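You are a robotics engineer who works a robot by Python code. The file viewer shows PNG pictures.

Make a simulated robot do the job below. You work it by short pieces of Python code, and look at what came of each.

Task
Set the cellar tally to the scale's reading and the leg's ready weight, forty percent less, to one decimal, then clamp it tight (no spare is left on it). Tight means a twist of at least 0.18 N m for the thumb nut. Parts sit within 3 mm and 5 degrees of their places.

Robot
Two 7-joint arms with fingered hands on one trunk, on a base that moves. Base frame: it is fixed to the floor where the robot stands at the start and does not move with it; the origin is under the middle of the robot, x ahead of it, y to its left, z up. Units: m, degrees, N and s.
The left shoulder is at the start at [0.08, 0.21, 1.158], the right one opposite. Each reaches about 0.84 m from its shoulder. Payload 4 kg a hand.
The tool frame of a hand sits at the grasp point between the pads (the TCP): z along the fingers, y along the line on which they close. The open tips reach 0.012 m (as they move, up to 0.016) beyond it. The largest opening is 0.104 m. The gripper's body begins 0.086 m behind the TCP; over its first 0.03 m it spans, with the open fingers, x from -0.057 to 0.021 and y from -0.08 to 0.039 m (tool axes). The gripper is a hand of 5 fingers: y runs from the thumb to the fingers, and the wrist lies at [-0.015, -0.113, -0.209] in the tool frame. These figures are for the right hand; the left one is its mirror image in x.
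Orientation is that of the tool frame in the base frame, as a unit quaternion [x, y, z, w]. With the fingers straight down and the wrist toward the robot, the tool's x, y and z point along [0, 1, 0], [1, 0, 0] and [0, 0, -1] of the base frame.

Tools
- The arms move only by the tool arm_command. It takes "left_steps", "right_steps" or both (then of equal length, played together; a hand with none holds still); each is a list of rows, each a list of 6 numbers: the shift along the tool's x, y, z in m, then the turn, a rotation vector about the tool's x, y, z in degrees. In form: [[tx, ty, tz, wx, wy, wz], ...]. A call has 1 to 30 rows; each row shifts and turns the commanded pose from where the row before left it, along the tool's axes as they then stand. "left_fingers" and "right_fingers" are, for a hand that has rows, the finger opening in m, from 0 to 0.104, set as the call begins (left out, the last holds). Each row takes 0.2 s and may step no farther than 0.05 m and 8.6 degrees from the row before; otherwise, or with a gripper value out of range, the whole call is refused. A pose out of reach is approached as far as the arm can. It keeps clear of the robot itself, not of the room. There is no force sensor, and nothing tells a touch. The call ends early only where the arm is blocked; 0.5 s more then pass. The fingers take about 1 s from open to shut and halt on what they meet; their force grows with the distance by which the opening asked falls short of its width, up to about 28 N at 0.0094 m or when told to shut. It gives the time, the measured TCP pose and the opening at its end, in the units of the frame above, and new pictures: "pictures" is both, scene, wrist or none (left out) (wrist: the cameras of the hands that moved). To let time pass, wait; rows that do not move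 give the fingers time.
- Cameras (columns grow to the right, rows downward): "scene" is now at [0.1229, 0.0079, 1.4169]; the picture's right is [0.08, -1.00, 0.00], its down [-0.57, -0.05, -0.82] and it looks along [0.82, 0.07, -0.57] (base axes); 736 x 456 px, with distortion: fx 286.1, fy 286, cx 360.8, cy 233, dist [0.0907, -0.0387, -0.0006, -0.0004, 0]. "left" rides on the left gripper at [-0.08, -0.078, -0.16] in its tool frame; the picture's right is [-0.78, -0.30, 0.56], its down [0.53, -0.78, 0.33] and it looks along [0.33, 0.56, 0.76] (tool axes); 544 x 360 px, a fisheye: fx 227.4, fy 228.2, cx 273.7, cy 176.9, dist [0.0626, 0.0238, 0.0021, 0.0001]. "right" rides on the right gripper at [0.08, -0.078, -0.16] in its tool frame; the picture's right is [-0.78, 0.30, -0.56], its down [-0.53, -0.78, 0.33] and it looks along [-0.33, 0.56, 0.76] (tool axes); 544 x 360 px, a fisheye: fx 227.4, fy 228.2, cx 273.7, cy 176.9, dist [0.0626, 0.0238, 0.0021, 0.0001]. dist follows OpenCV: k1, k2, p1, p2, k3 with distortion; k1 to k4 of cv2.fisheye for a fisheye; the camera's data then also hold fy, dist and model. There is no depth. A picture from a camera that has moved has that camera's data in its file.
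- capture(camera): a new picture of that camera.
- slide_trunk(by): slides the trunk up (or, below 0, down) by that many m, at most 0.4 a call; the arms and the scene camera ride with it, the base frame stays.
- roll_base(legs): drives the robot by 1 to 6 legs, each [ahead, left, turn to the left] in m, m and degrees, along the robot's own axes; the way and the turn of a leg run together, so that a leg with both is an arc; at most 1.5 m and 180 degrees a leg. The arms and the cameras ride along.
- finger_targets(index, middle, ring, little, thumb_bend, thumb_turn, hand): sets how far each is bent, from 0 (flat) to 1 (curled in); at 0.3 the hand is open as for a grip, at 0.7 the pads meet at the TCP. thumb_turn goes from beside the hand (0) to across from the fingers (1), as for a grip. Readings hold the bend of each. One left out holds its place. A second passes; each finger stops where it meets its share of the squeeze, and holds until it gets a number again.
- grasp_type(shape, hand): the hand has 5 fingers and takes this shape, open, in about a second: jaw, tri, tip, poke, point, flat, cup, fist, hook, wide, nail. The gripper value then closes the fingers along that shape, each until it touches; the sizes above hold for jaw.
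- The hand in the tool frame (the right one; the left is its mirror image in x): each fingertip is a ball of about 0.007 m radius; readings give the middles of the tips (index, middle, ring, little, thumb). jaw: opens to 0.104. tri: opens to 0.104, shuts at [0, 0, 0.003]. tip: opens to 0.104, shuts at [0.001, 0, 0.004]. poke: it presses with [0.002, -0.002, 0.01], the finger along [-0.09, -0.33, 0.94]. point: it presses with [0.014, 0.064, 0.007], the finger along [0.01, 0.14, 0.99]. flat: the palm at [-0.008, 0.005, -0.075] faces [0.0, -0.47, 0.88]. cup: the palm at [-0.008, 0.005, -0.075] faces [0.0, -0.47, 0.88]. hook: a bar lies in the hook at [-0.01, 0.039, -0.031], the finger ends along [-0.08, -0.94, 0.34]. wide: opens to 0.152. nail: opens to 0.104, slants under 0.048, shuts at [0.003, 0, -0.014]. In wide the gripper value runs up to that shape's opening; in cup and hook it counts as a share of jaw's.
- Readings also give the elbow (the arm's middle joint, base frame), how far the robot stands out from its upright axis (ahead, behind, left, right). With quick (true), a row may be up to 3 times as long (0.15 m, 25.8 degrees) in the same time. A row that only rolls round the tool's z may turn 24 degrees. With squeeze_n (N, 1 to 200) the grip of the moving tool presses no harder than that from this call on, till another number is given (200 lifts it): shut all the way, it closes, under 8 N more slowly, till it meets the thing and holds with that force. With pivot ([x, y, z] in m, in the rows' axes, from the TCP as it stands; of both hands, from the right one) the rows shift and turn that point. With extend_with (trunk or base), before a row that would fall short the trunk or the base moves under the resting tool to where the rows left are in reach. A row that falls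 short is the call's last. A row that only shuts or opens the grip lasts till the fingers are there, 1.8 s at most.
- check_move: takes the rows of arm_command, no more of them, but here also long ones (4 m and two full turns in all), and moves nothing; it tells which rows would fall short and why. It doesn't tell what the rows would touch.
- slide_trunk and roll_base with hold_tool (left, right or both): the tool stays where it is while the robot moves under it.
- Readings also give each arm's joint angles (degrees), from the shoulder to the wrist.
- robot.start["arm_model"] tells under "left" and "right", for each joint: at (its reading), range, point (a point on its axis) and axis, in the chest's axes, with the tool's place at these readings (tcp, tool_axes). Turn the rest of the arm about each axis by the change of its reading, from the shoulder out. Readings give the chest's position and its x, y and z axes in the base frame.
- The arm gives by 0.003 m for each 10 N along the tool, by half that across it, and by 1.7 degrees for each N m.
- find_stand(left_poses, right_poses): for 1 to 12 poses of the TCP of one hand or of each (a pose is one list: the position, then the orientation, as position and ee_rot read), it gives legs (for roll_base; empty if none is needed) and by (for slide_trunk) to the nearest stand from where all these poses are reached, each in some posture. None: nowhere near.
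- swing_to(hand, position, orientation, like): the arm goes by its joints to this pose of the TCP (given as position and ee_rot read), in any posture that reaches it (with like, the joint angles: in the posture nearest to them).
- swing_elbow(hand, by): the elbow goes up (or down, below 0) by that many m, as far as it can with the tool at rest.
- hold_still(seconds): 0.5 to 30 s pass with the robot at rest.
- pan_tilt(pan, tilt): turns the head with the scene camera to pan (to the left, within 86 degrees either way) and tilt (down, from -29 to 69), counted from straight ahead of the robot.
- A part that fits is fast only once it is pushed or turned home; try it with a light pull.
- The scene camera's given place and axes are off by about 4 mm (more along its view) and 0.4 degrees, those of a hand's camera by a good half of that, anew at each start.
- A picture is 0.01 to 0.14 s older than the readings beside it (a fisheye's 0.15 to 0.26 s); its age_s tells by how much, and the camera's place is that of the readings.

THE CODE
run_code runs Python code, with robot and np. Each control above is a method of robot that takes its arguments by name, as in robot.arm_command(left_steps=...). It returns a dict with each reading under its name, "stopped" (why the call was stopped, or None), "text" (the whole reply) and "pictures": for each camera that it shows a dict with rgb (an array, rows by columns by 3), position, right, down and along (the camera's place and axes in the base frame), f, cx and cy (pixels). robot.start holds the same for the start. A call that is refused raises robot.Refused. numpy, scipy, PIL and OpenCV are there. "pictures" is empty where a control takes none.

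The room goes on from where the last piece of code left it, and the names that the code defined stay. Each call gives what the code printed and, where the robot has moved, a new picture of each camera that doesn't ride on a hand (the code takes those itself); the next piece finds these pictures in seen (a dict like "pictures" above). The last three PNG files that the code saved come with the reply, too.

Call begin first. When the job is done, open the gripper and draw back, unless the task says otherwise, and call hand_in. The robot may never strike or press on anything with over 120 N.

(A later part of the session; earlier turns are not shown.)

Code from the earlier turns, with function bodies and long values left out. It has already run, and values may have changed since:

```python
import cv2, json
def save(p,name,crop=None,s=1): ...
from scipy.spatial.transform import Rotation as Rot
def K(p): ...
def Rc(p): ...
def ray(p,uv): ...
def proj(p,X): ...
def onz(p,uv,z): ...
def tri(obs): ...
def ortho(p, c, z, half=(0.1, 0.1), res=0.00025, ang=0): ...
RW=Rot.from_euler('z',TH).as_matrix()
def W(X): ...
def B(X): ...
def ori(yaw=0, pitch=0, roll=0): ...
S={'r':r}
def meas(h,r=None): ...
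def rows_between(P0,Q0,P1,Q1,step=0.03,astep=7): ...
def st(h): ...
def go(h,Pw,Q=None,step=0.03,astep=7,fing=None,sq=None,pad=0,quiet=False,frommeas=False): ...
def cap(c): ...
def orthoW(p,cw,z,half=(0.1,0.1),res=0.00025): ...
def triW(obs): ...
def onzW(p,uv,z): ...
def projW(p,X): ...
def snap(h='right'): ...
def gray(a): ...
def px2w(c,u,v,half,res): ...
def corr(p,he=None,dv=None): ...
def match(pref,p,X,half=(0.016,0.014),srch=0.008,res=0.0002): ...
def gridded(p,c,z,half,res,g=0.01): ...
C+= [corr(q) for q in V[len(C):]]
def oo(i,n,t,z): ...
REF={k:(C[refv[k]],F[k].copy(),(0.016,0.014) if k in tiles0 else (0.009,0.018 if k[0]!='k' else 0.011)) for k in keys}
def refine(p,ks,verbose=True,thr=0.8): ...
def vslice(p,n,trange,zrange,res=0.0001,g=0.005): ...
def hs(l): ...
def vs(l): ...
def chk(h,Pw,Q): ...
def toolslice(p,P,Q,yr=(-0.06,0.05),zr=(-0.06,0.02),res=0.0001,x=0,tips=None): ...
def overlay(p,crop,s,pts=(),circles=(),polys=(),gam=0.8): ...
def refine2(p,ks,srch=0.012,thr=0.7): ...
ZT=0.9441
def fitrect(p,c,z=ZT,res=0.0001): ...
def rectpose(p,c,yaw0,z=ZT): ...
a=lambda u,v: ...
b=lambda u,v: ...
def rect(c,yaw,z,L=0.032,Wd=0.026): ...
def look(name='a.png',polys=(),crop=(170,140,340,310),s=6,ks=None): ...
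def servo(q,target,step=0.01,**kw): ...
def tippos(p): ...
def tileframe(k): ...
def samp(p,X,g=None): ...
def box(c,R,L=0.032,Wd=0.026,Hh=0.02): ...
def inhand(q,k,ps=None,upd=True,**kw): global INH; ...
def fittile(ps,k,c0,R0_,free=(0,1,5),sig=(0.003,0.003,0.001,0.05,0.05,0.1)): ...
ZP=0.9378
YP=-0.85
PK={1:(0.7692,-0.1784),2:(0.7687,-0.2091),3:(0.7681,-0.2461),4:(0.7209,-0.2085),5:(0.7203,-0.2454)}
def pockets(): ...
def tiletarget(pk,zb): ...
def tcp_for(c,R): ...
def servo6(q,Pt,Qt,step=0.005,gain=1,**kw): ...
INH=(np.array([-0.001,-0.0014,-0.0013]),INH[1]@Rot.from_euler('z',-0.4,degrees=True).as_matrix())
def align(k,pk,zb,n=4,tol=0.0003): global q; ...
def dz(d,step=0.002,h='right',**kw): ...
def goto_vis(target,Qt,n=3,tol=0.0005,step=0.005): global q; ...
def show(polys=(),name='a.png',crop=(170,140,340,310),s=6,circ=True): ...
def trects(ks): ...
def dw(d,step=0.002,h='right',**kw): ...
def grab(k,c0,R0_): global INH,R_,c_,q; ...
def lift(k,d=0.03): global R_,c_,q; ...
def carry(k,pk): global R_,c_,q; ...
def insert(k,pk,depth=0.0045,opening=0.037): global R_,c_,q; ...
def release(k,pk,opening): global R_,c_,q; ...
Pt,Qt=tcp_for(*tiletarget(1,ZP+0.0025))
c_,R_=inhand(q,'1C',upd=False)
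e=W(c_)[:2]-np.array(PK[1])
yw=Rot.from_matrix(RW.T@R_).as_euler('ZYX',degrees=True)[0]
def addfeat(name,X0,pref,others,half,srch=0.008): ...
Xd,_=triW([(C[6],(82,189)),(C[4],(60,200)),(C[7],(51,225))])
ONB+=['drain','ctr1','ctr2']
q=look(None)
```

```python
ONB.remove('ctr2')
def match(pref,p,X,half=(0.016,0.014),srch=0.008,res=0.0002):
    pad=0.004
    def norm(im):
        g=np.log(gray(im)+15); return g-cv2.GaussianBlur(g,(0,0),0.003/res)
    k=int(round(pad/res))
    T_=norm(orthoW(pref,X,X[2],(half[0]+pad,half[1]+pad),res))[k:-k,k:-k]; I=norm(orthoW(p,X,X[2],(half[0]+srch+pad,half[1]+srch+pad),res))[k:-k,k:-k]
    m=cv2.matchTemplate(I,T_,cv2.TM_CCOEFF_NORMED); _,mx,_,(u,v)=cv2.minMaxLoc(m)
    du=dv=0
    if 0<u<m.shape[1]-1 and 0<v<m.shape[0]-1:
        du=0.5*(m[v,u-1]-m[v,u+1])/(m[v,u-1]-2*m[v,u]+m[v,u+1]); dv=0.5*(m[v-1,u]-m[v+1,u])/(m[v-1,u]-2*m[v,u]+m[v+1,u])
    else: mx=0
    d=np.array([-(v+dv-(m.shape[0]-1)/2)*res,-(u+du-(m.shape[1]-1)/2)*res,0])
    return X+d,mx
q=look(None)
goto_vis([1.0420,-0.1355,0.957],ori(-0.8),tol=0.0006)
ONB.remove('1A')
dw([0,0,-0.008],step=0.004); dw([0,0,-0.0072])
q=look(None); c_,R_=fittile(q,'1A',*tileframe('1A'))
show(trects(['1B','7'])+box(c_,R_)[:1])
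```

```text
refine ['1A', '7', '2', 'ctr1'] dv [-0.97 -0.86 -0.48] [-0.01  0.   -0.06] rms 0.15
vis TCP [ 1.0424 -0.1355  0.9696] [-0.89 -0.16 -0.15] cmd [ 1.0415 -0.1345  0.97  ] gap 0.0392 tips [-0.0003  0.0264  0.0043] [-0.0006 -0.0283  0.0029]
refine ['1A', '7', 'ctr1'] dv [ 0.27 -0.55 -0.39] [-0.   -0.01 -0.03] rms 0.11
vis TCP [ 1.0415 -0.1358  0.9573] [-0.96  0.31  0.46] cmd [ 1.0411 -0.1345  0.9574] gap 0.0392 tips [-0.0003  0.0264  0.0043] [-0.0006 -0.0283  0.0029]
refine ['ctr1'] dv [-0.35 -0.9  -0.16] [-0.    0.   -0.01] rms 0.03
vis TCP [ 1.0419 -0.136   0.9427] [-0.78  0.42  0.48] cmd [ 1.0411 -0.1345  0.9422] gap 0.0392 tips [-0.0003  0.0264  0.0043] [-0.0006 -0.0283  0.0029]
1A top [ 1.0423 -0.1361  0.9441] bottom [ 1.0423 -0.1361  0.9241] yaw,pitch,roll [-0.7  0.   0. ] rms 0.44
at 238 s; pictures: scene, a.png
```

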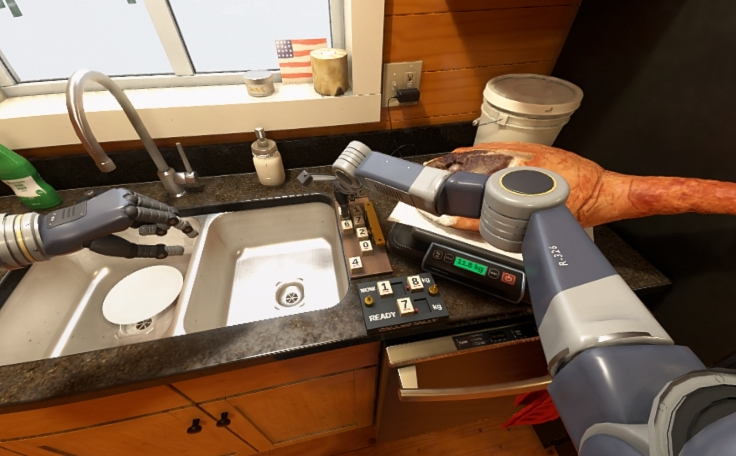

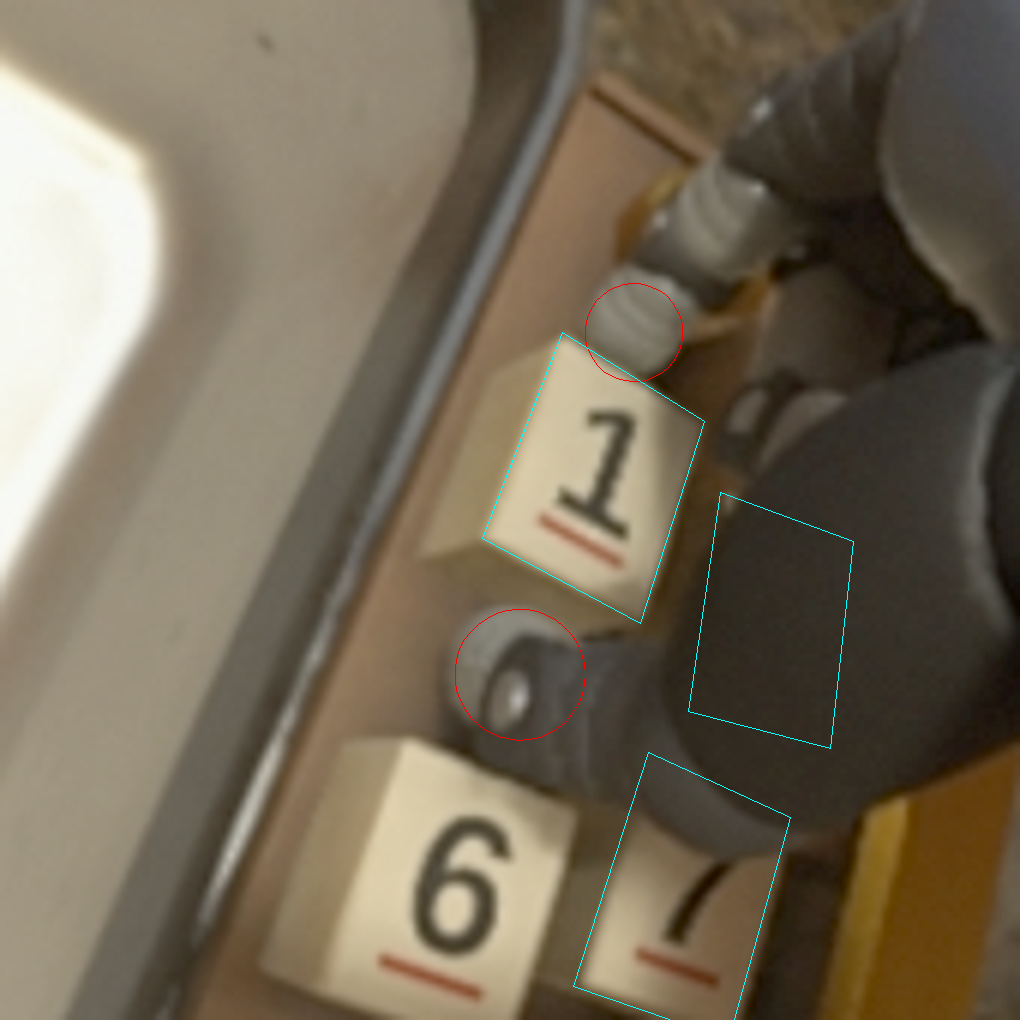

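```python
def grab2(k,c0,R0_,qpre):
    global q,INH,c_,R_
    go('right',None,fing=0.0,sq=6,pad=2,quiet=True)
    p=snap(); q=dict(qpre); q['rgb']=p['rgb']; q['tips']=p['tips']; print('gap',S['r']['right_finger_gap'],p['tips'][[0,4]])
    c_,R_=fittile(q,k,c0,R0_)
    P,Q=tippos(q); INH=(Q.T@(c_-P),Q.T@R_); print('INH',INH[0])
    show(box(c_,R_),'a.png',crop=(190,150,320,280),s=5,circ=False)
q=look(None,ks=ONB+['1A'])
zz=tippos(q)[0][2]
if zz>0.9423: dz(0.9416-zz); q=look(None,ks=ONB+['1A'])
grab2('1A',*tileframe('1A'),q)
dz(0.004,step=0.001); q=look(None); inhand(q,'1A',upd=False)
lift('1A',0.026)
```

```text
refine ['ctr1', '1A'] dv [-0.79 -0.35  0.06] [ 0.01 -0.03 -0.04] rms 0.21
vis TCP [ 1.0417 -0.1357  0.9425] [-0.84  0.37  0.48] cmd [ 1.0411 -0.1345  0.9422] gap 0.0392 tips [-0.0003  0.0264  0.0043] [-0.0006 -0.0283  0.0029]
refine ['ctr1', '1A'] dv [ 0.67 -0.77  0.42] [ 0.   -0.02 -0.04] rms 0.22
vis TCP [ 1.042  -0.1355  0.9408] [-0.84  0.32  0.49] cmd [ 1.0411 -0.1345  0.9412] gap 0.0392 tips [-0.0003  0.0264  0.0043] [-0.0006 -0.0283  0.0029]
gap 0.0301 [[ 0.0017  0.0205  0.0045]
 [-0.0004 -0.0209  0.0033]]
1A top [ 1.042  -0.1355  0.9441] bottom [ 1.042  -0.1355  0.9241] yaw,pitch,roll [-0.  0.  0.] rms 0.49
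INH [ 0.     -0.0001 -0.0033]
refine ['7', 'ctr1'] dv [ 0.67 -0.83  1.23] [ 0.01 -0.04 -0.06] rms 0.23
vis TCP [ 1.0422 -0.1356  0.9454] [-0.78  0.34  0.55] cmd [ 1.0411 -0.1345  0.9452] gap 0.0275 tips [-0.0005  0.0223  0.0035] [ 0.0021 -0.0211  0.0032]
1A top [ 1.0425 -0.135   0.9488] bottom [ 1.0425 -0.135   0.9288] yaw,pitch,roll [-3.9  0.   0.1] rms 0.46
  in hand [ 0.0006  0.0003 -0.0033] turn [-0.  -0.  -3.9]
refine ['7', '2', 'ctr1'] dv [-0.38  0.26 -0.35] [ 0.   -0.01 -0.09] rms 0.11
vis TCP [ 1.0425 -0.1361  0.9714] [-0.94  0.29  0.46] cmd [ 1.0411 -0.1345  0.9712] gap 0.0275 tips [-0.0005  0.0223  0.0035] [ 0.     -0.02    0.0031]
1A top [ 1.0428 -0.1361  0.9747] bottom [ 1.0428 -0.1361  0.9547] yaw,pitch,roll [-2.2 -0.  -0. ] rms 0.49
  in hand [-0.      0.0003 -0.0033] turn [ 0. -0. -2.]
at 246 s; pictures: scene, a.png, b.png
```

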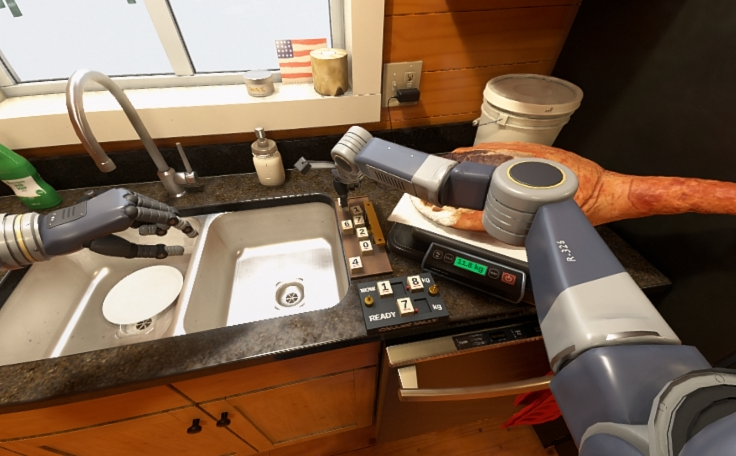

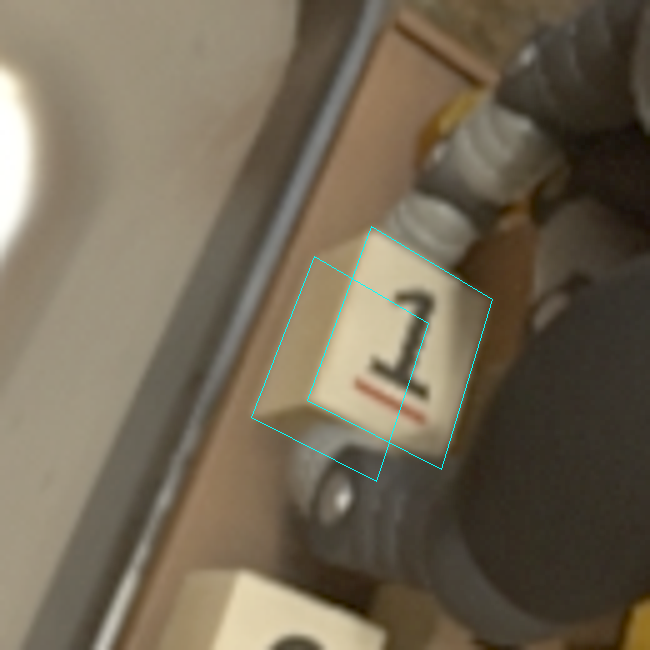

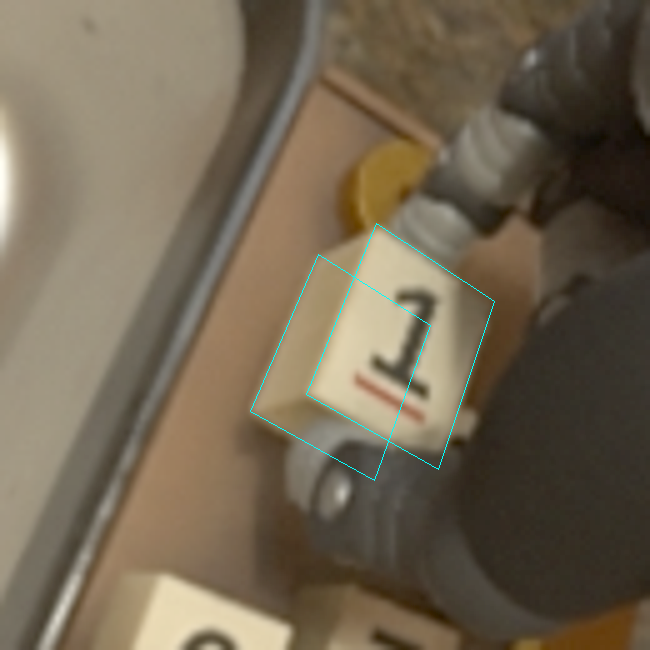

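```python
inhand(q,'1A')
carry('1A',5)
inhand(q,'1A',upd=False,free=range(6))
```

```text
1A top [ 1.0428 -0.1361  0.9747] bottom [ 1.0428 -0.1361  0.9547] yaw,pitch,roll [-2.2 -0.  -0. ] rms 0.49
  in hand [-0.      0.0003 -0.0033] turn [ 0. -0. -2.]
right t 251.2 W [ 0.7188 -0.2458  0.9986] yaw/.. [0.2 0.4 0.5] gap 0.0304 J [66.4, 99.9, -97.9, 132.5, 55.5, -64.7, 77.6] stopped None
right t 252.3 W [ 0.7213 -0.2464  0.9739] yaw/.. [0.2 0.4 0.7] gap 0.0266 J [65.4, 95.5, -103.6, 131.7, 48.1, -64.3, 79.4] stopped None
refine ['1B', '7', '2', '0', '4', 'NOW', 'READY', 'drain'] dv [-0.39 -0.17  0.4 ] [0.02 0.01 0.02] rms 0.07
vis TCP [ 0.7199 -0.2461  0.9736] [0.08 0.5  0.65] cmd [ 0.72   -0.2453  0.9735] gap 0.0284 tips [0.0001 0.0205 0.0042] [ 0.0012 -0.0211  0.0031]
1A top [ 0.7204 -0.2456  0.9769] bottom [ 0.7203 -0.2455  0.9569] yaw,pitch,roll [-2.2  0.2  0.2] rms 0.25
  in hand [ 0.0006  0.0004 -0.0033] turn [ 0. -0. -1.]
1A top [ 0.7206 -0.2458  0.9764] bottom [ 0.7207 -0.2452  0.9564] yaw,pitch,roll [-1.9 -0.   1.8] rms 0.24
  in hand [ 0.0003  0.0007 -0.0028] turn [ 1.6 -0.2 -0.7]
at 253 s; pictures: scene, a.png
```

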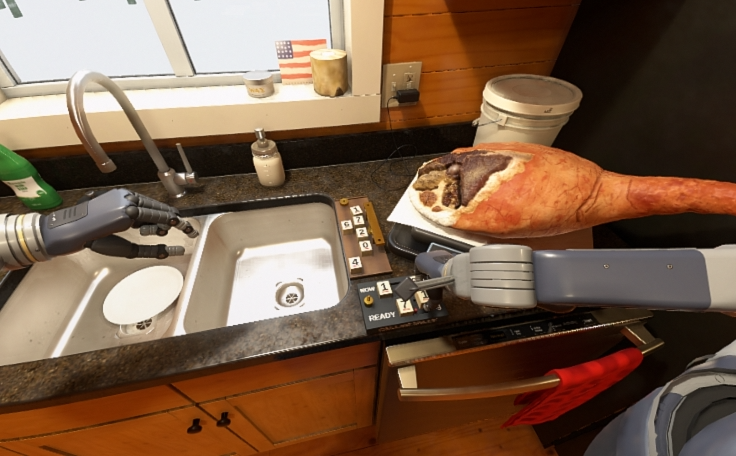

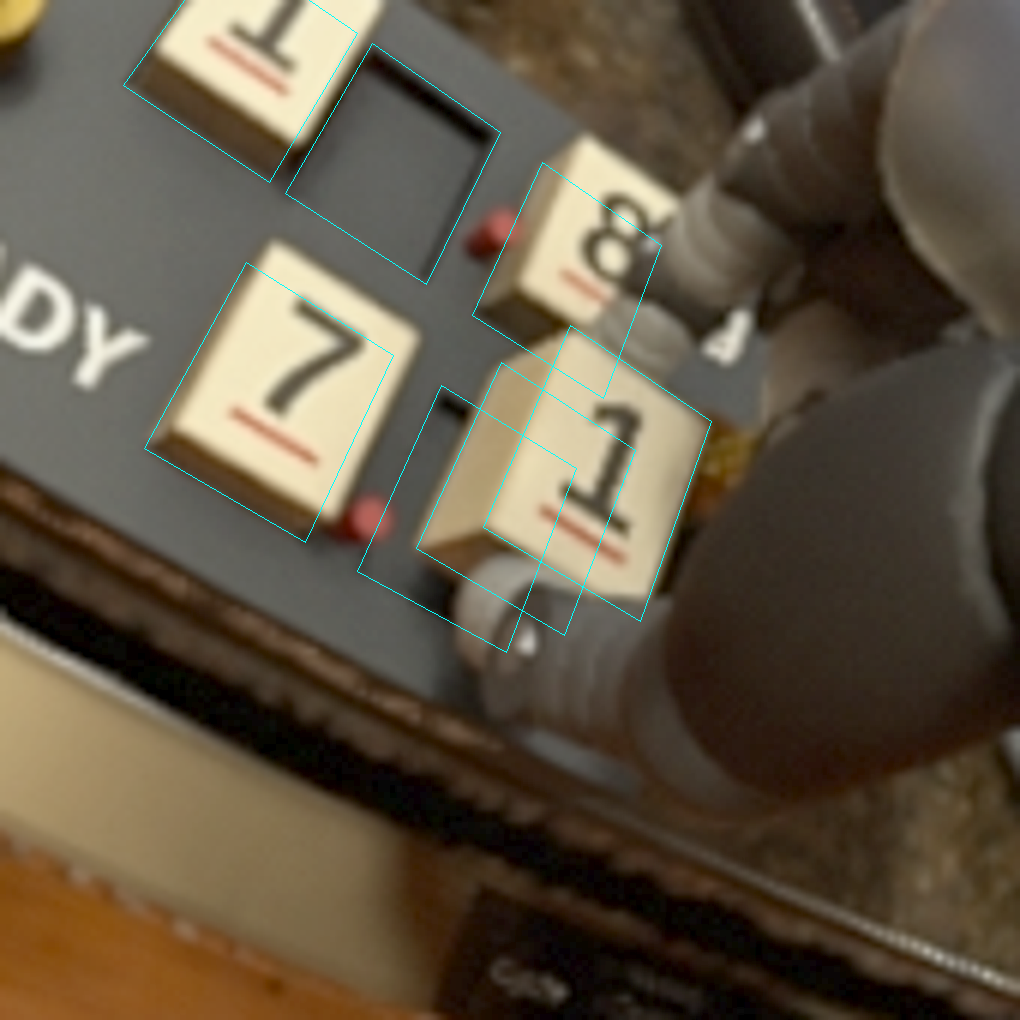

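```python
for i in range(6):
    p=snap(); q2=dict(q); q2['rgb']=p['rgb']; print(S['r']['time'],S['r']['right_finger_gap'],p['tips'][0],p['tips'][4]); inhand(q2,'1A',upd=False)
```

```text
253.3 0.0284 [0.0001 0.0205 0.0042] [ 0.0012 -0.0211  0.0031]
1A top [ 0.7201 -0.2455  0.9769] bottom [ 0.72   -0.2455  0.9569] yaw,pitch,roll [-1.2  0.2  0.2] rms 0.27
  in hand [ 0.0006  0.0001 -0.0033] turn [-0. -0. -0.]
253.8 0.0284 [0.0001 0.0205 0.0042] [ 0.0012 -0.0211  0.0031]
1A top [ 0.7201 -0.2455  0.9769] bottom [ 0.72   -0.2455  0.9569] yaw,pitch,roll [-1.2  0.2  0.2] rms 0.26
  in hand [ 0.0006  0.0001 -0.0033] turn [-0. -0. -0.]
254.3 0.0288 [0.0001 0.0205 0.0042] [-0.0004 -0.0211  0.0031]
1A top [ 0.7202 -0.2459  0.9769] bottom [ 0.7201 -0.2458  0.9569] yaw,pitch,roll [0.2 0.2 0.2] rms 0.26
  in hand [ 0.0002  0.0002 -0.0033] turn [-0.   0.   1.4]
254.9 0.0288 [0.0001 0.0205 0.0042] [-0.0004 -0.0211  0.0031]
1A top [ 0.7203 -0.2461  0.9769] bottom [ 0.7202 -0.246   0.9569] yaw,pitch,roll [0.8 0.2 0.2] rms 0.28
  in hand [ 0.      0.0003 -0.0033] turn [-0.  0.  2.]
255.4 0.0288 [0.0001 0.0205 0.0042] [-0.0004 -0.0211  0.0031]
1A top [ 0.7203 -0.2461  0.9769] bottom [ 0.7202 -0.246   0.9569] yaw,pitch,roll [0.8 0.2 0.2] rms 0.28
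  in hand [ 0.      0.0003 -0.0033] turn [-0.  0.  2.]
255.9 0.0288 [0.0001 0.0205 0.0042] [-0.0004 -0.0211  0.0031]
1A top [ 0.7203 -0.2461  0.9769] bottom [ 0.7202 -0.246   0.9569] yaw,pitch,roll [0.8 0.2 0.2] rms 0.28
  in hand [ 0.      0.0003 -0.0033] turn [-0.  0.  2.]
at 256 s; pictures: scene
```

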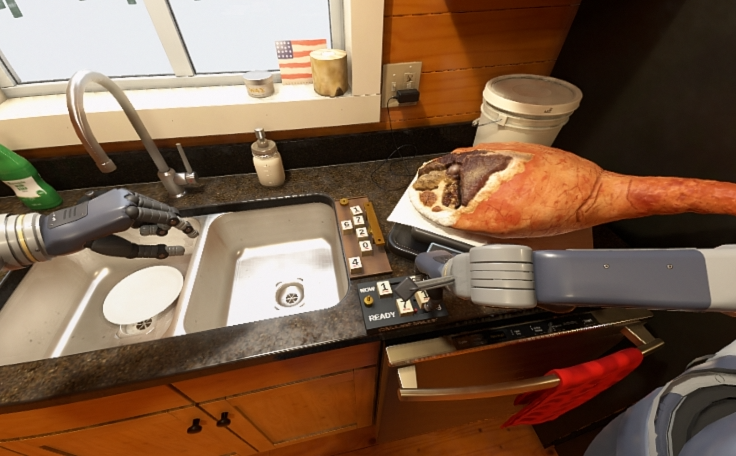

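```python
INH=(np.array([0.0003,0.0002,-0.0033]),INH[1]@Rot.from_euler('z',0.7,degrees=True).as_matrix())
q=look(None)
align('1A',5,ZP+0.012,n=1); align('1A',5,ZP+0.002)
c_,R_=inhand(q,'1A',upd=False)
e=W(c_)[:2]-np.array(PK[5]); yw=Rot.from_matrix(RW.T@R_).as_euler('ZYX',degrees=True)[0]
print(e,yw)
if np.abs(e).max()<0.0005 and abs(yw-YP)<1.6:
    dz(ZP-0.0025-(c_[2]-0.02),step=0.002); q=look(None); c_,R_=inhand(q,'1A',upd=False)
    show(box(c_,R_)[:1]+pockets(),'b.png',crop=(190,150,320,280),s=7,circ=False)
```

```text
refine ['1B', '7', '2', '0', '4', 'NOW', 'READY', 'drain'] dv [-0.36 -0.19  0.46] [0.01 0.   0.02] rms 0.07
vis TCP [ 0.72   -0.2461  0.9736] [0.08 0.5  0.63] cmd [ 0.72   -0.2453  0.9735] gap 0.0288 tips [0.0001 0.0205 0.0042] [-0.0004 -0.0211  0.0031]
err mm [ 0.13  0.45 -7.12] [-0.11 -0.2  -0.38]
refine ['1B', '7', '2', '0', '4', 'NOW', 'READY', 'drain'] dv [ 0.26 -0.37  1.28] [-0.   -0.01 -0.01] rms 0.06
vis TCP [ 0.7205 -0.2457  0.9664] [0.08 0.09 0.54] cmd [ 0.7201 -0.2449  0.9664] gap 0.0283 tips [0.0001 0.0205 0.0042] [ 0.0018 -0.0222  0.0027]
1A top [ 0.7202 -0.2451  0.9697] bottom [ 0.7203 -0.2451  0.9497] yaw,pitch,roll [-1.2 -0.2  0.1] rms 0.27
  in hand [ 0.0006 -0.0003 -0.0033] turn [-0.  -0.  -0.7]
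err mm [-0.42 -0.02 -9.89] [-0.12  0.22 -0.37]
refine ['1B', '7', '0', '4', 'NOW', 'READY', 'drain'] dv [ 0.35 -0.31  0.42] [ 0.04 -0.03 -0.03] rms 0.06
vis TCP [ 0.7201 -0.246   0.9565] [-0.42  0.17  0.53] cmd [ 0.7197 -0.2449  0.9565] gap 0.0287 tips [0.0001 0.0205 0.0042] [ 0.0007 -0.0211  0.0039]
err mm [-0.04  0.3  -0.04] [-0.09  0.13  0.12]
refine ['1B', '7', '0', '4', 'NOW', 'READY', 'drain'] dv [-0.29 -1.18 -0.01] [-0.02 -0.02 -0.07] rms 0.06
vis TCP [ 0.7196 -0.2454  0.9562] [-0.43  0.7   0.35] cmd [ 0.7197 -0.2446  0.9564] gap 0.0293 tips [0.0001 0.0205 0.0042] [ 0.0003 -0.0208  0.0035]
err mm [ 0.47 -0.31  0.3 ] [ 0.22 -0.33  0.13]
refine ['1B', '7', '0', '4', 'NOW', 'READY', 'drain'] dv [-0.55 -0.62  0.09] [-0.01  0.04 -0.02] rms 0.07
vis TCP [ 0.7199 -0.2459  0.9563] [-0.42  0.2   0.2 ] cmd [ 0.7201 -0.2449  0.9567] gap 0.0277 tips [0.0001 0.0205 0.0042] [ 0.001  -0.0225  0.0033]
err mm [0.21 0.26 0.21] [0.24 0.2  0.13]
1A top [ 0.7196 -0.2454  0.9596] bottom [ 0.7196 -0.2455  0.9396] yaw,pitch,roll [-1.3 -0.1 -0.3] rms 0.29
  in hand [ 0.0006 -0.0003 -0.0033] turn [-0.  -0.  -0.3]
1A top [ 0.7196 -0.2454  0.9596] bottom [ 0.7196 -0.2455  0.9396] yaw,pitch,roll [-1.3 -0.1 -0.3] rms 0.29
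  in hand [ 0.0006 -0.0003 -0.0033] turn [-0.  -0.  -0.3]
[-0.0007  0.    ] -1.3174893200850328
at 262 s; pictures: scene, a.png
```

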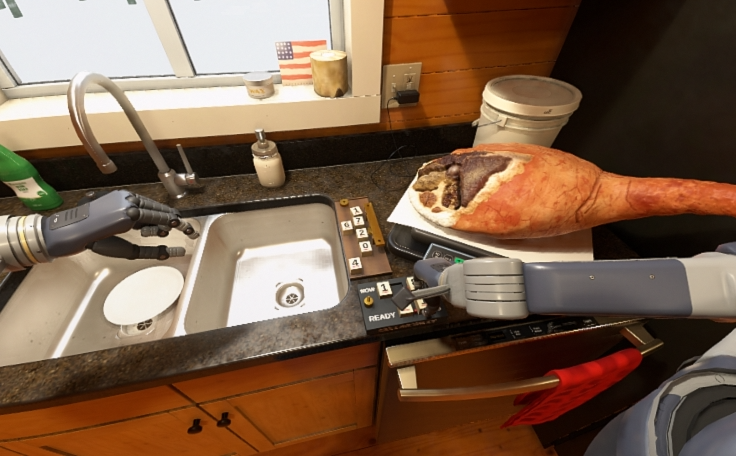

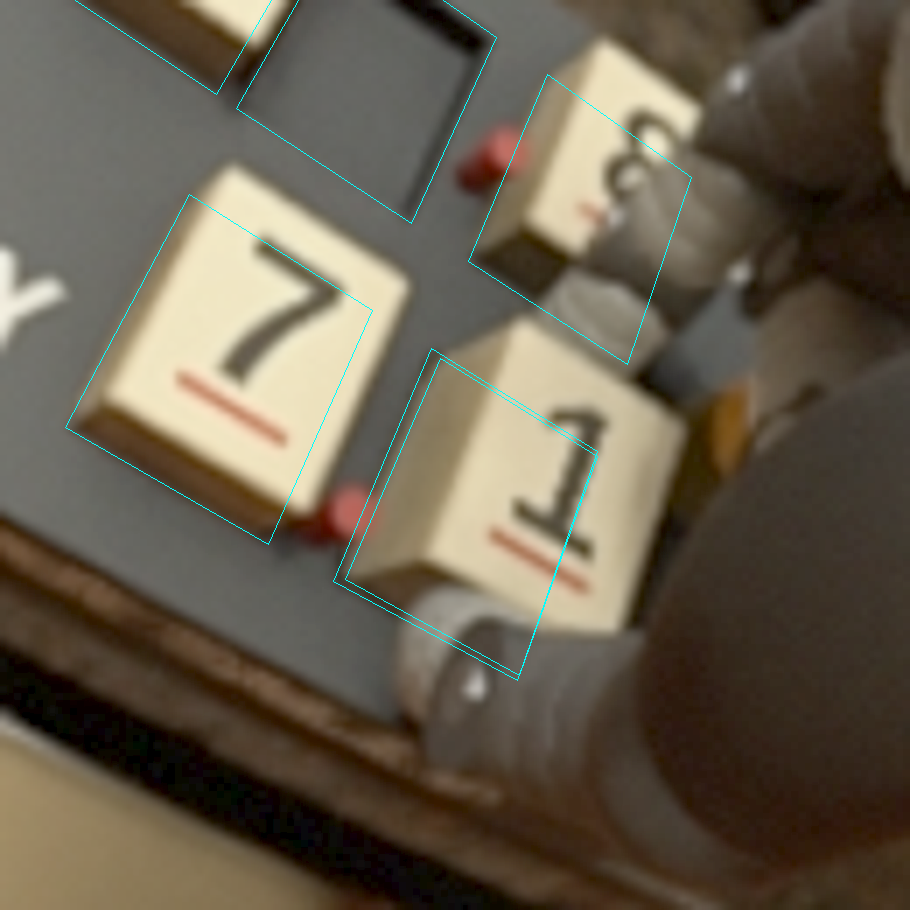

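```python
dw([0.0006,0,0]); q=look(None); c_,R_=inhand(q,'1A',upd=False)
e=W(c_)[:2]-np.array(PK[5]); print(e)
dw([-0.5*e[0],-0.5*e[1],ZP-0.0027-(c_[2]-0.02)],step=0.002); q=look(None); c_,R_=inhand(q,'1A',upd=False); inhand(q,'1A',upd=False,free=range(6))
show(box(c_,R_)[:1]+pockets(),'b.png',crop=(190,150,320,280),s=7,circ=False)
```

```text
refine ['1B', '7', '0', '4', 'NOW', 'READY', 'drain'] dv [-0.16 -0.46  0.09] [ 0.03 -0.02 -0.04] rms 0.06
vis TCP [ 0.7208 -0.2458  0.9571] [-0.42  0.24  0.19] cmd [ 0.7207 -0.2449  0.9567] gap 0.0277 tips [0.0001 0.0205 0.0042] [ 0.001  -0.0225  0.0033]
1A top [ 0.7205 -0.2453  0.9604] bottom [ 0.7205 -0.2454  0.9404] yaw,pitch,roll [-1.3 -0.1 -0.3] rms 0.3
  in hand [ 0.0006 -0.0003 -0.0033] turn [-0.  -0.  -0.4]
[0.0002 0.0001]
refine ['1B', '7', '0', '4', 'NOW', 'READY', 'drain'] dv [-1.22  0.2   0.19] [ 0.01 -0.   -0.01] rms 0.05
vis TCP [ 0.7209 -0.2451  0.9515] [-0.44  0.26  0.18] cmd [ 0.7206 -0.245   0.9514] gap 0.028 tips [0.0001 0.0205 0.0042] [ 0.0003 -0.0217  0.0038]
1A top [ 0.7204 -0.2447  0.9548] bottom [ 0.7204 -0.2448  0.9348] yaw,pitch,roll [-0.7 -0.1 -0.3] rms 0.32
  in hand [ 0.0004 -0.0005 -0.0033] turn [0.  0.  0.3]
1A top [ 0.7207 -0.2451  0.9542] bottom [ 0.7212 -0.2444  0.9342] yaw,pitch,roll [ 0.1 -1.3  1.8] rms 0.31
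  in hand [ 0.0001 -0.0002 -0.0027] turn [ 2.1 -1.2  1.1]
at 264 s; pictures: scene, b.png
```

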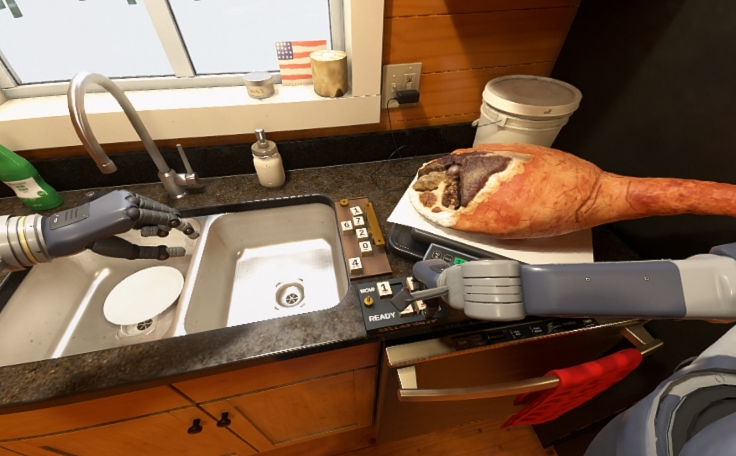

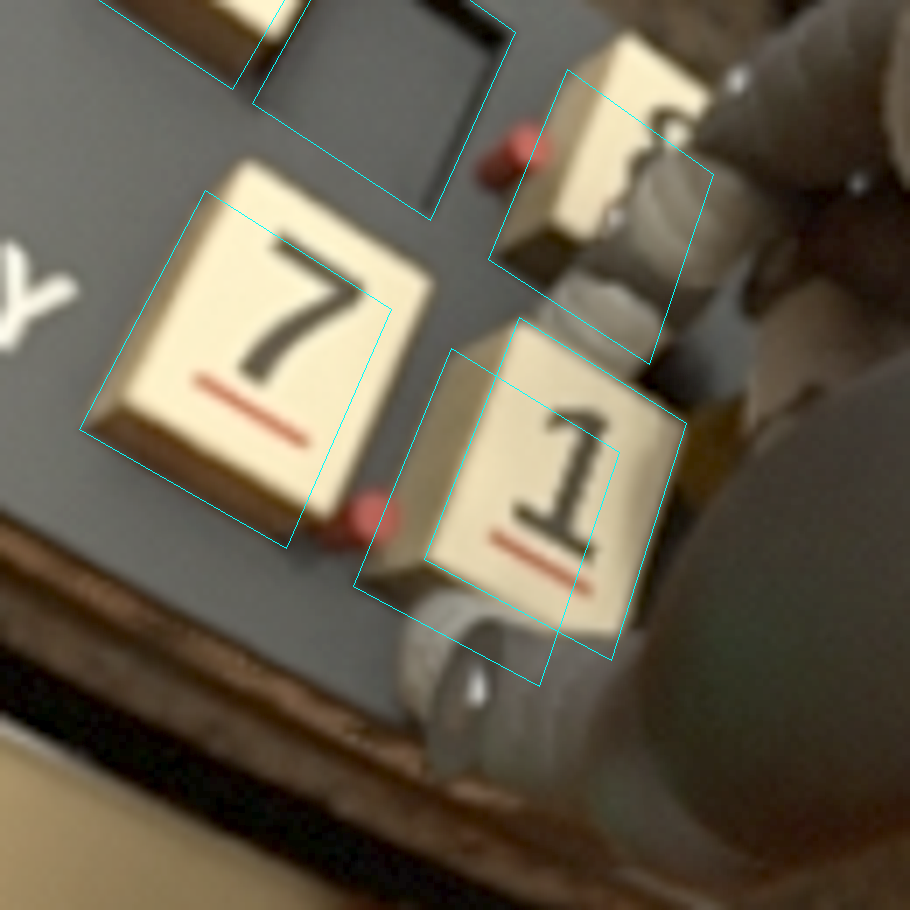

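```python
go('right',None,fing=0.0345,pad=3)
q=look(None); c_,R_=fittile(q,'1A',*tiletarget(5,0.9312),free=(0,1,2,5)); c_,R_=fittile(q,'1A',*tiletarget(5,0.9312))
show(box(c_,R_)[:1]+pockets(),'a.png',crop=(190,150,320,280),s=7,circ=True)
```

```text
right t 266.1 W [ 0.7187 -0.2462  0.9518] yaw/.. [-0.4  0.2  0.1] gap 0.0332 J [63.8, 91.6, -109.1, 130.7, 40.4, -64.8, 82.4] stopped None
refine ['1B', '7', '0', '4', 'NOW', 'READY', 'drain'] dv [-0.14 -0.58 -0.53] [-0.02  0.05  0.04] rms 0.05
vis TCP [ 0.7195 -0.2448  0.9523] [-0.43  0.17  0.22] cmd [ 0.7206 -0.245   0.9514] gap 0.0332 tips [0.0003 0.0229 0.0041] [-0.0003 -0.0247  0.0029]
1A top [ 0.719  -0.2448  0.9529] bottom [ 0.719  -0.2448  0.9329] yaw,pitch,roll [-0.8  0.   0. ] rms 0.27
1A top [ 0.7198 -0.2457  0.9512] bottom [ 0.7198 -0.2457  0.9312] yaw,pitch,roll [-0.8  0.   0. ] rms 0.29
at 267 s; pictures: scene, a.png
```

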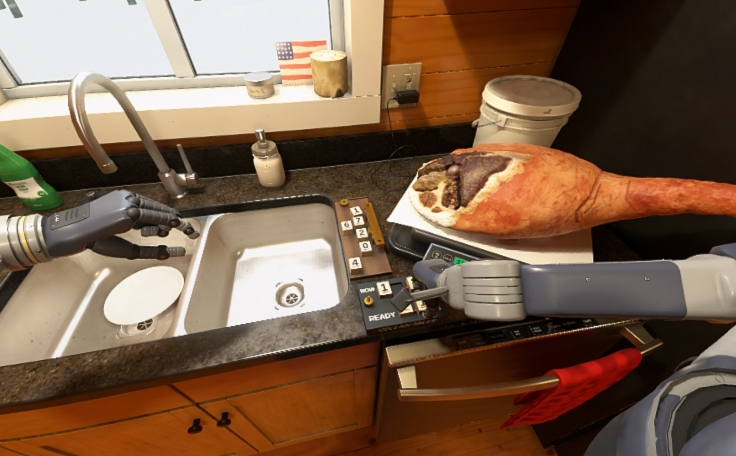

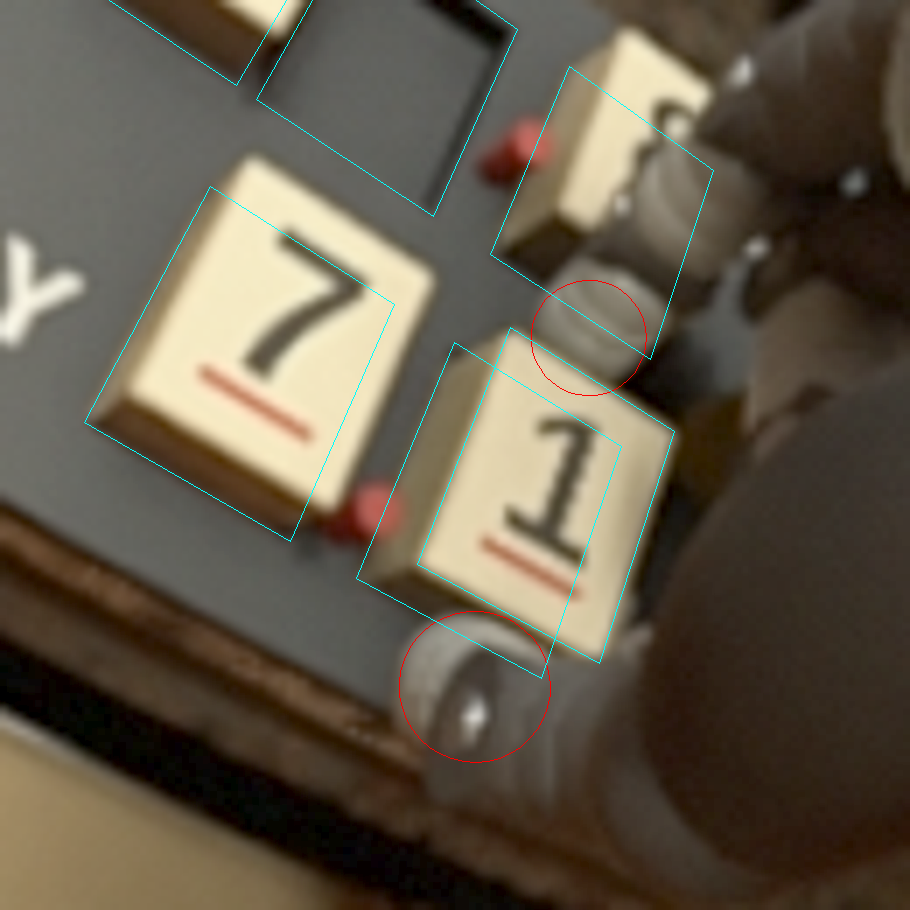

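```python
dz(0.012,step=0.002); dz(0.04,step=0.01)
q=look(None); c_,R_=fittile(q,'1A',*tiletarget(5,0.9312)); fittile(q,'8',*tiletarget(3,0.9312))
show(box(c_,R_)[:1]+pockets(),'b.png',crop=(150,150,320,300),circ=False)
go('right',[1.0356,-0.1706,1.005],ori(9),fing=0.0,quiet=True)
go('right',[1.0356,-0.1706,0.975],step=0.01,pad=1)
q=look(None); show(trects(['1B','7']))
```

```text
refine ['1B', '7', '2', '0', '4', 'NOW', 'READY', 'drain'] dv [0.18 0.81 0.57] [ 0.09 -0.02  0.04] rms 0.07
vis TCP [ 0.7205 -0.2458  1.0029] [-0.41  0.26  0.14] cmd [ 0.7206 -0.245   1.0034] gap 0.0331 tips [0.0003 0.0257 0.0041] [-0.0002 -0.0255  0.0029]
1A top [ 0.7197 -0.2456  0.9512] bottom [ 0.7197 -0.2456  0.9312] yaw,pitch,roll [-0.6  0.   0. ] rms 0.13
8 top [ 0.7668 -0.2479  0.9512] bottom [ 0.7668 -0.2479  0.9312] yaw,pitch,roll [4.7 0.  0. ] rms 1.34
right t 274.6 W [ 1.0365 -0.1725  0.9752] yaw/.. [ 8.9 -0.2 -0.2] gap 0.0 J [18.8, 87.2, -95.1, 49.7, 73.8, -50.5, 29.1] stopped None
refine ['1B', '7', '2', 'drain', 'ctr1'] dv [ 1.07 -0.55 -0.06] [-0.03 -0.01 -0.04] rms 0.07
vis TCP [ 1.0372 -0.1723  0.9746] [ 8.79  0.02 -0.07] cmd [ 1.0356 -0.1706  0.975 ] gap 0.0 tips [0.0017 0.0038 0.004 ] [-0.0015 -0.0054  0.0024]
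at 276 s; pictures: scene, b.png, a.png
```

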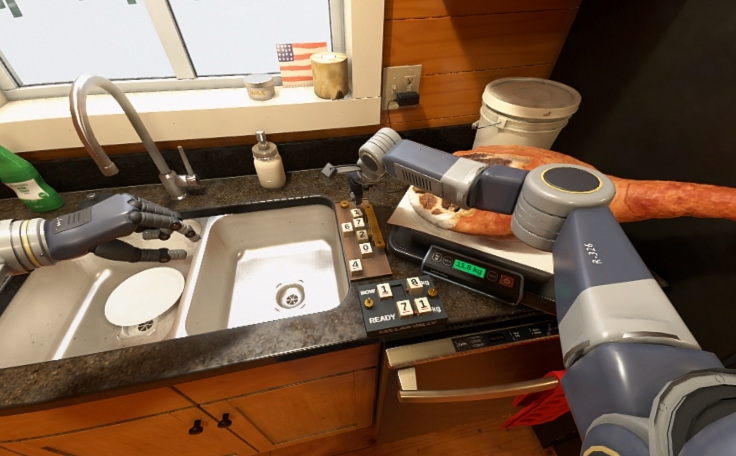

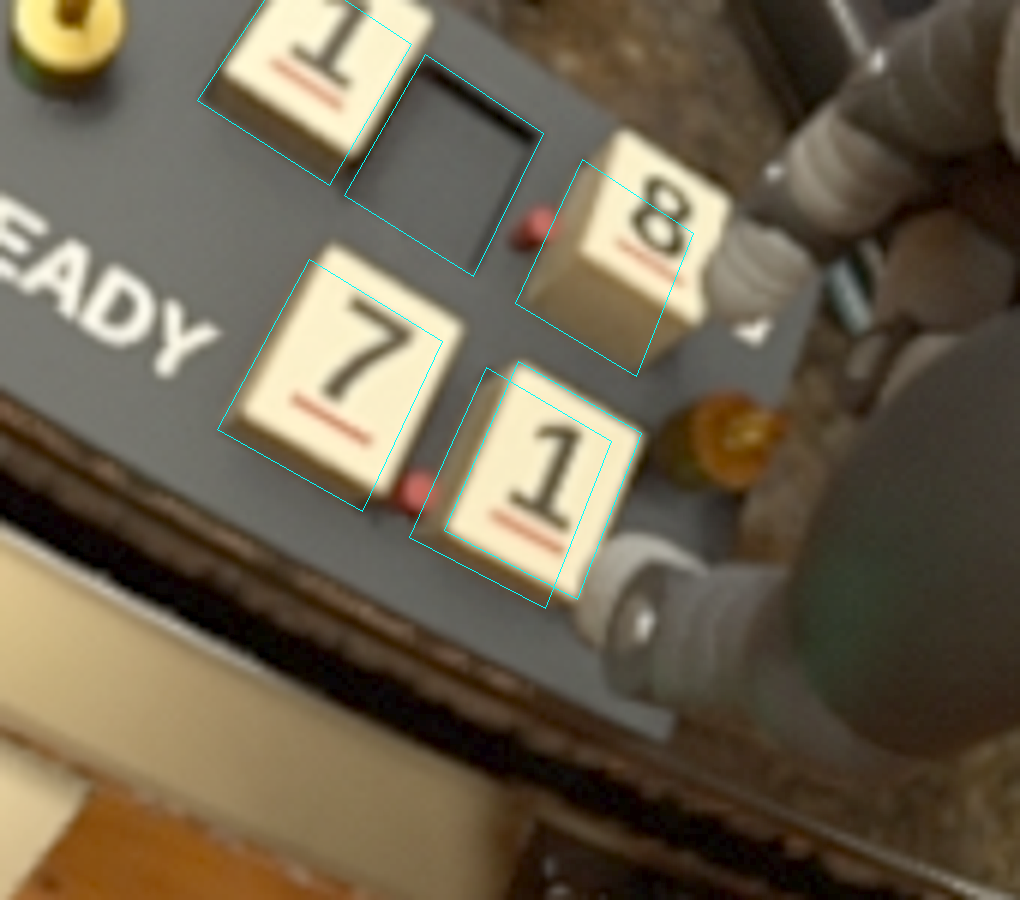

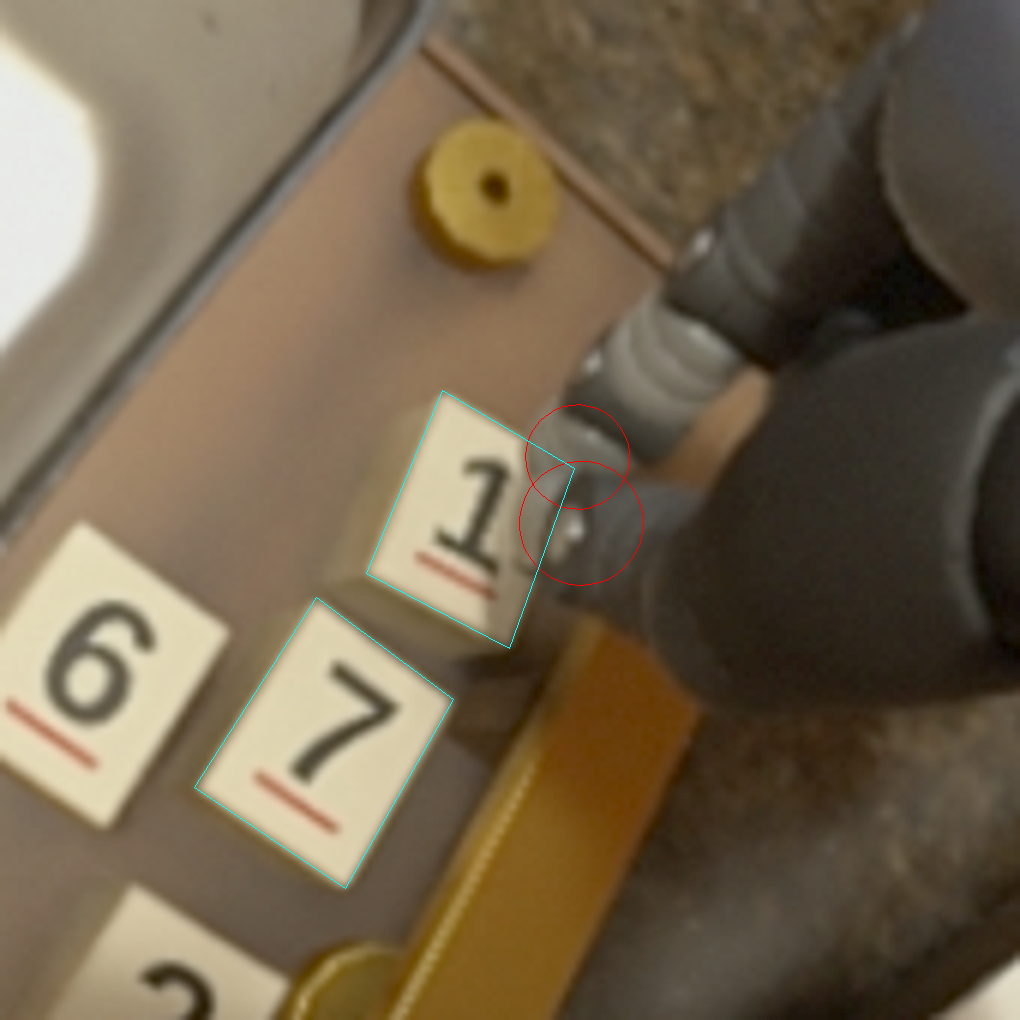

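```python
goto_vis([1.0356,-0.1706,0.960],ori(9),tol=0.0008)
ONB.remove('1B'); ONB.append('nutF')
P,Q=tippos(q); dz(0.9538-P[2],step=0.0015)
dw([0.018,0.001,0],step=0.002)
dz(0.02,step=0.005)
go('right',None,fing=0.04,pad=3,quiet=True)
q=look(None); c_,R_=fittile(q,'1B',B([1.0536,-0.1696,ZT]),tileframe('1B')[1]); c1B,R1B=c_,R_
show(trects(['7'])+box(c_,R_)[:1])
go('right',[1.0,-0.17,1.02],quiet=True)
go('right',[0.80,-0.26,1.02],ori(0),pad=1,quiet=True)
qA=look(None); q=qA; show(pockets(),'b.png',crop=(110,180,290,340),circ=False)
```

```text
refine ['7', '2', 'drain', 'ctr1'] dv [ 0.11 -1.53 -0.36] [ 0.    0.02 -0.06] rms 0.12
vis TCP [ 1.0353 -0.1707  0.9611] [ 8.89 -0.08 -0.07] cmd [ 1.034  -0.1689  0.9604] gap 0.0 tips [0.0017 0.0038 0.004 ] [-0.0015 -0.0054  0.0024]
refine ['7', '2', 'drain', 'ctr1'] dv [ 0.4   0.12 -0.27] [ 0.06  0.06 -0.05] rms 0.13
vis TCP [ 1.0354 -0.1706  0.9595] [ 9.17 -0.    0.12] cmd [ 1.0343 -0.1688  0.9593] gap 0.0 tips [0.0017 0.0038 0.004 ] [-0.0015 -0.0054  0.0024]
refine ['7', '2', 'drain', 'ctr1', 'nutF'] dv [ 0.08 -0.67 -0.55] [ 0.    0.02 -0.04] rms 0.09
vis TCP [ 1.0539 -0.1698  0.9738] [9.17 0.02 0.15] cmd [ 1.0523 -0.1678  0.9735] gap 0.0384 tips [0.0002 0.027  0.0042] [-0.0001 -0.0287  0.0031]
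1B top [ 1.0616 -0.1711  0.9441] bottom [ 1.0616 -0.1711  0.9241] yaw,pitch,roll [-0.3  0.   0. ] rms 0.86
refine ['7', '2', '0', '4', 'NOW', 'READY', 'kg1', 'kg2', 'drain', 'nutF'] dv [-1.52 -1.24  0.51] [ 0.01 -0.01 -0.05] rms 0.06
vis TCP [ 0.8007 -0.2611  1.0194] [ 0.02 -0.17  0.13] cmd [ 0.8  -0.26  1.02] gap 0.0384 tips [0.0002 0.027  0.0042] [-0.0001 -0.0287  0.0031]
at 296 s; pictures: scene, a.png, b.png
```

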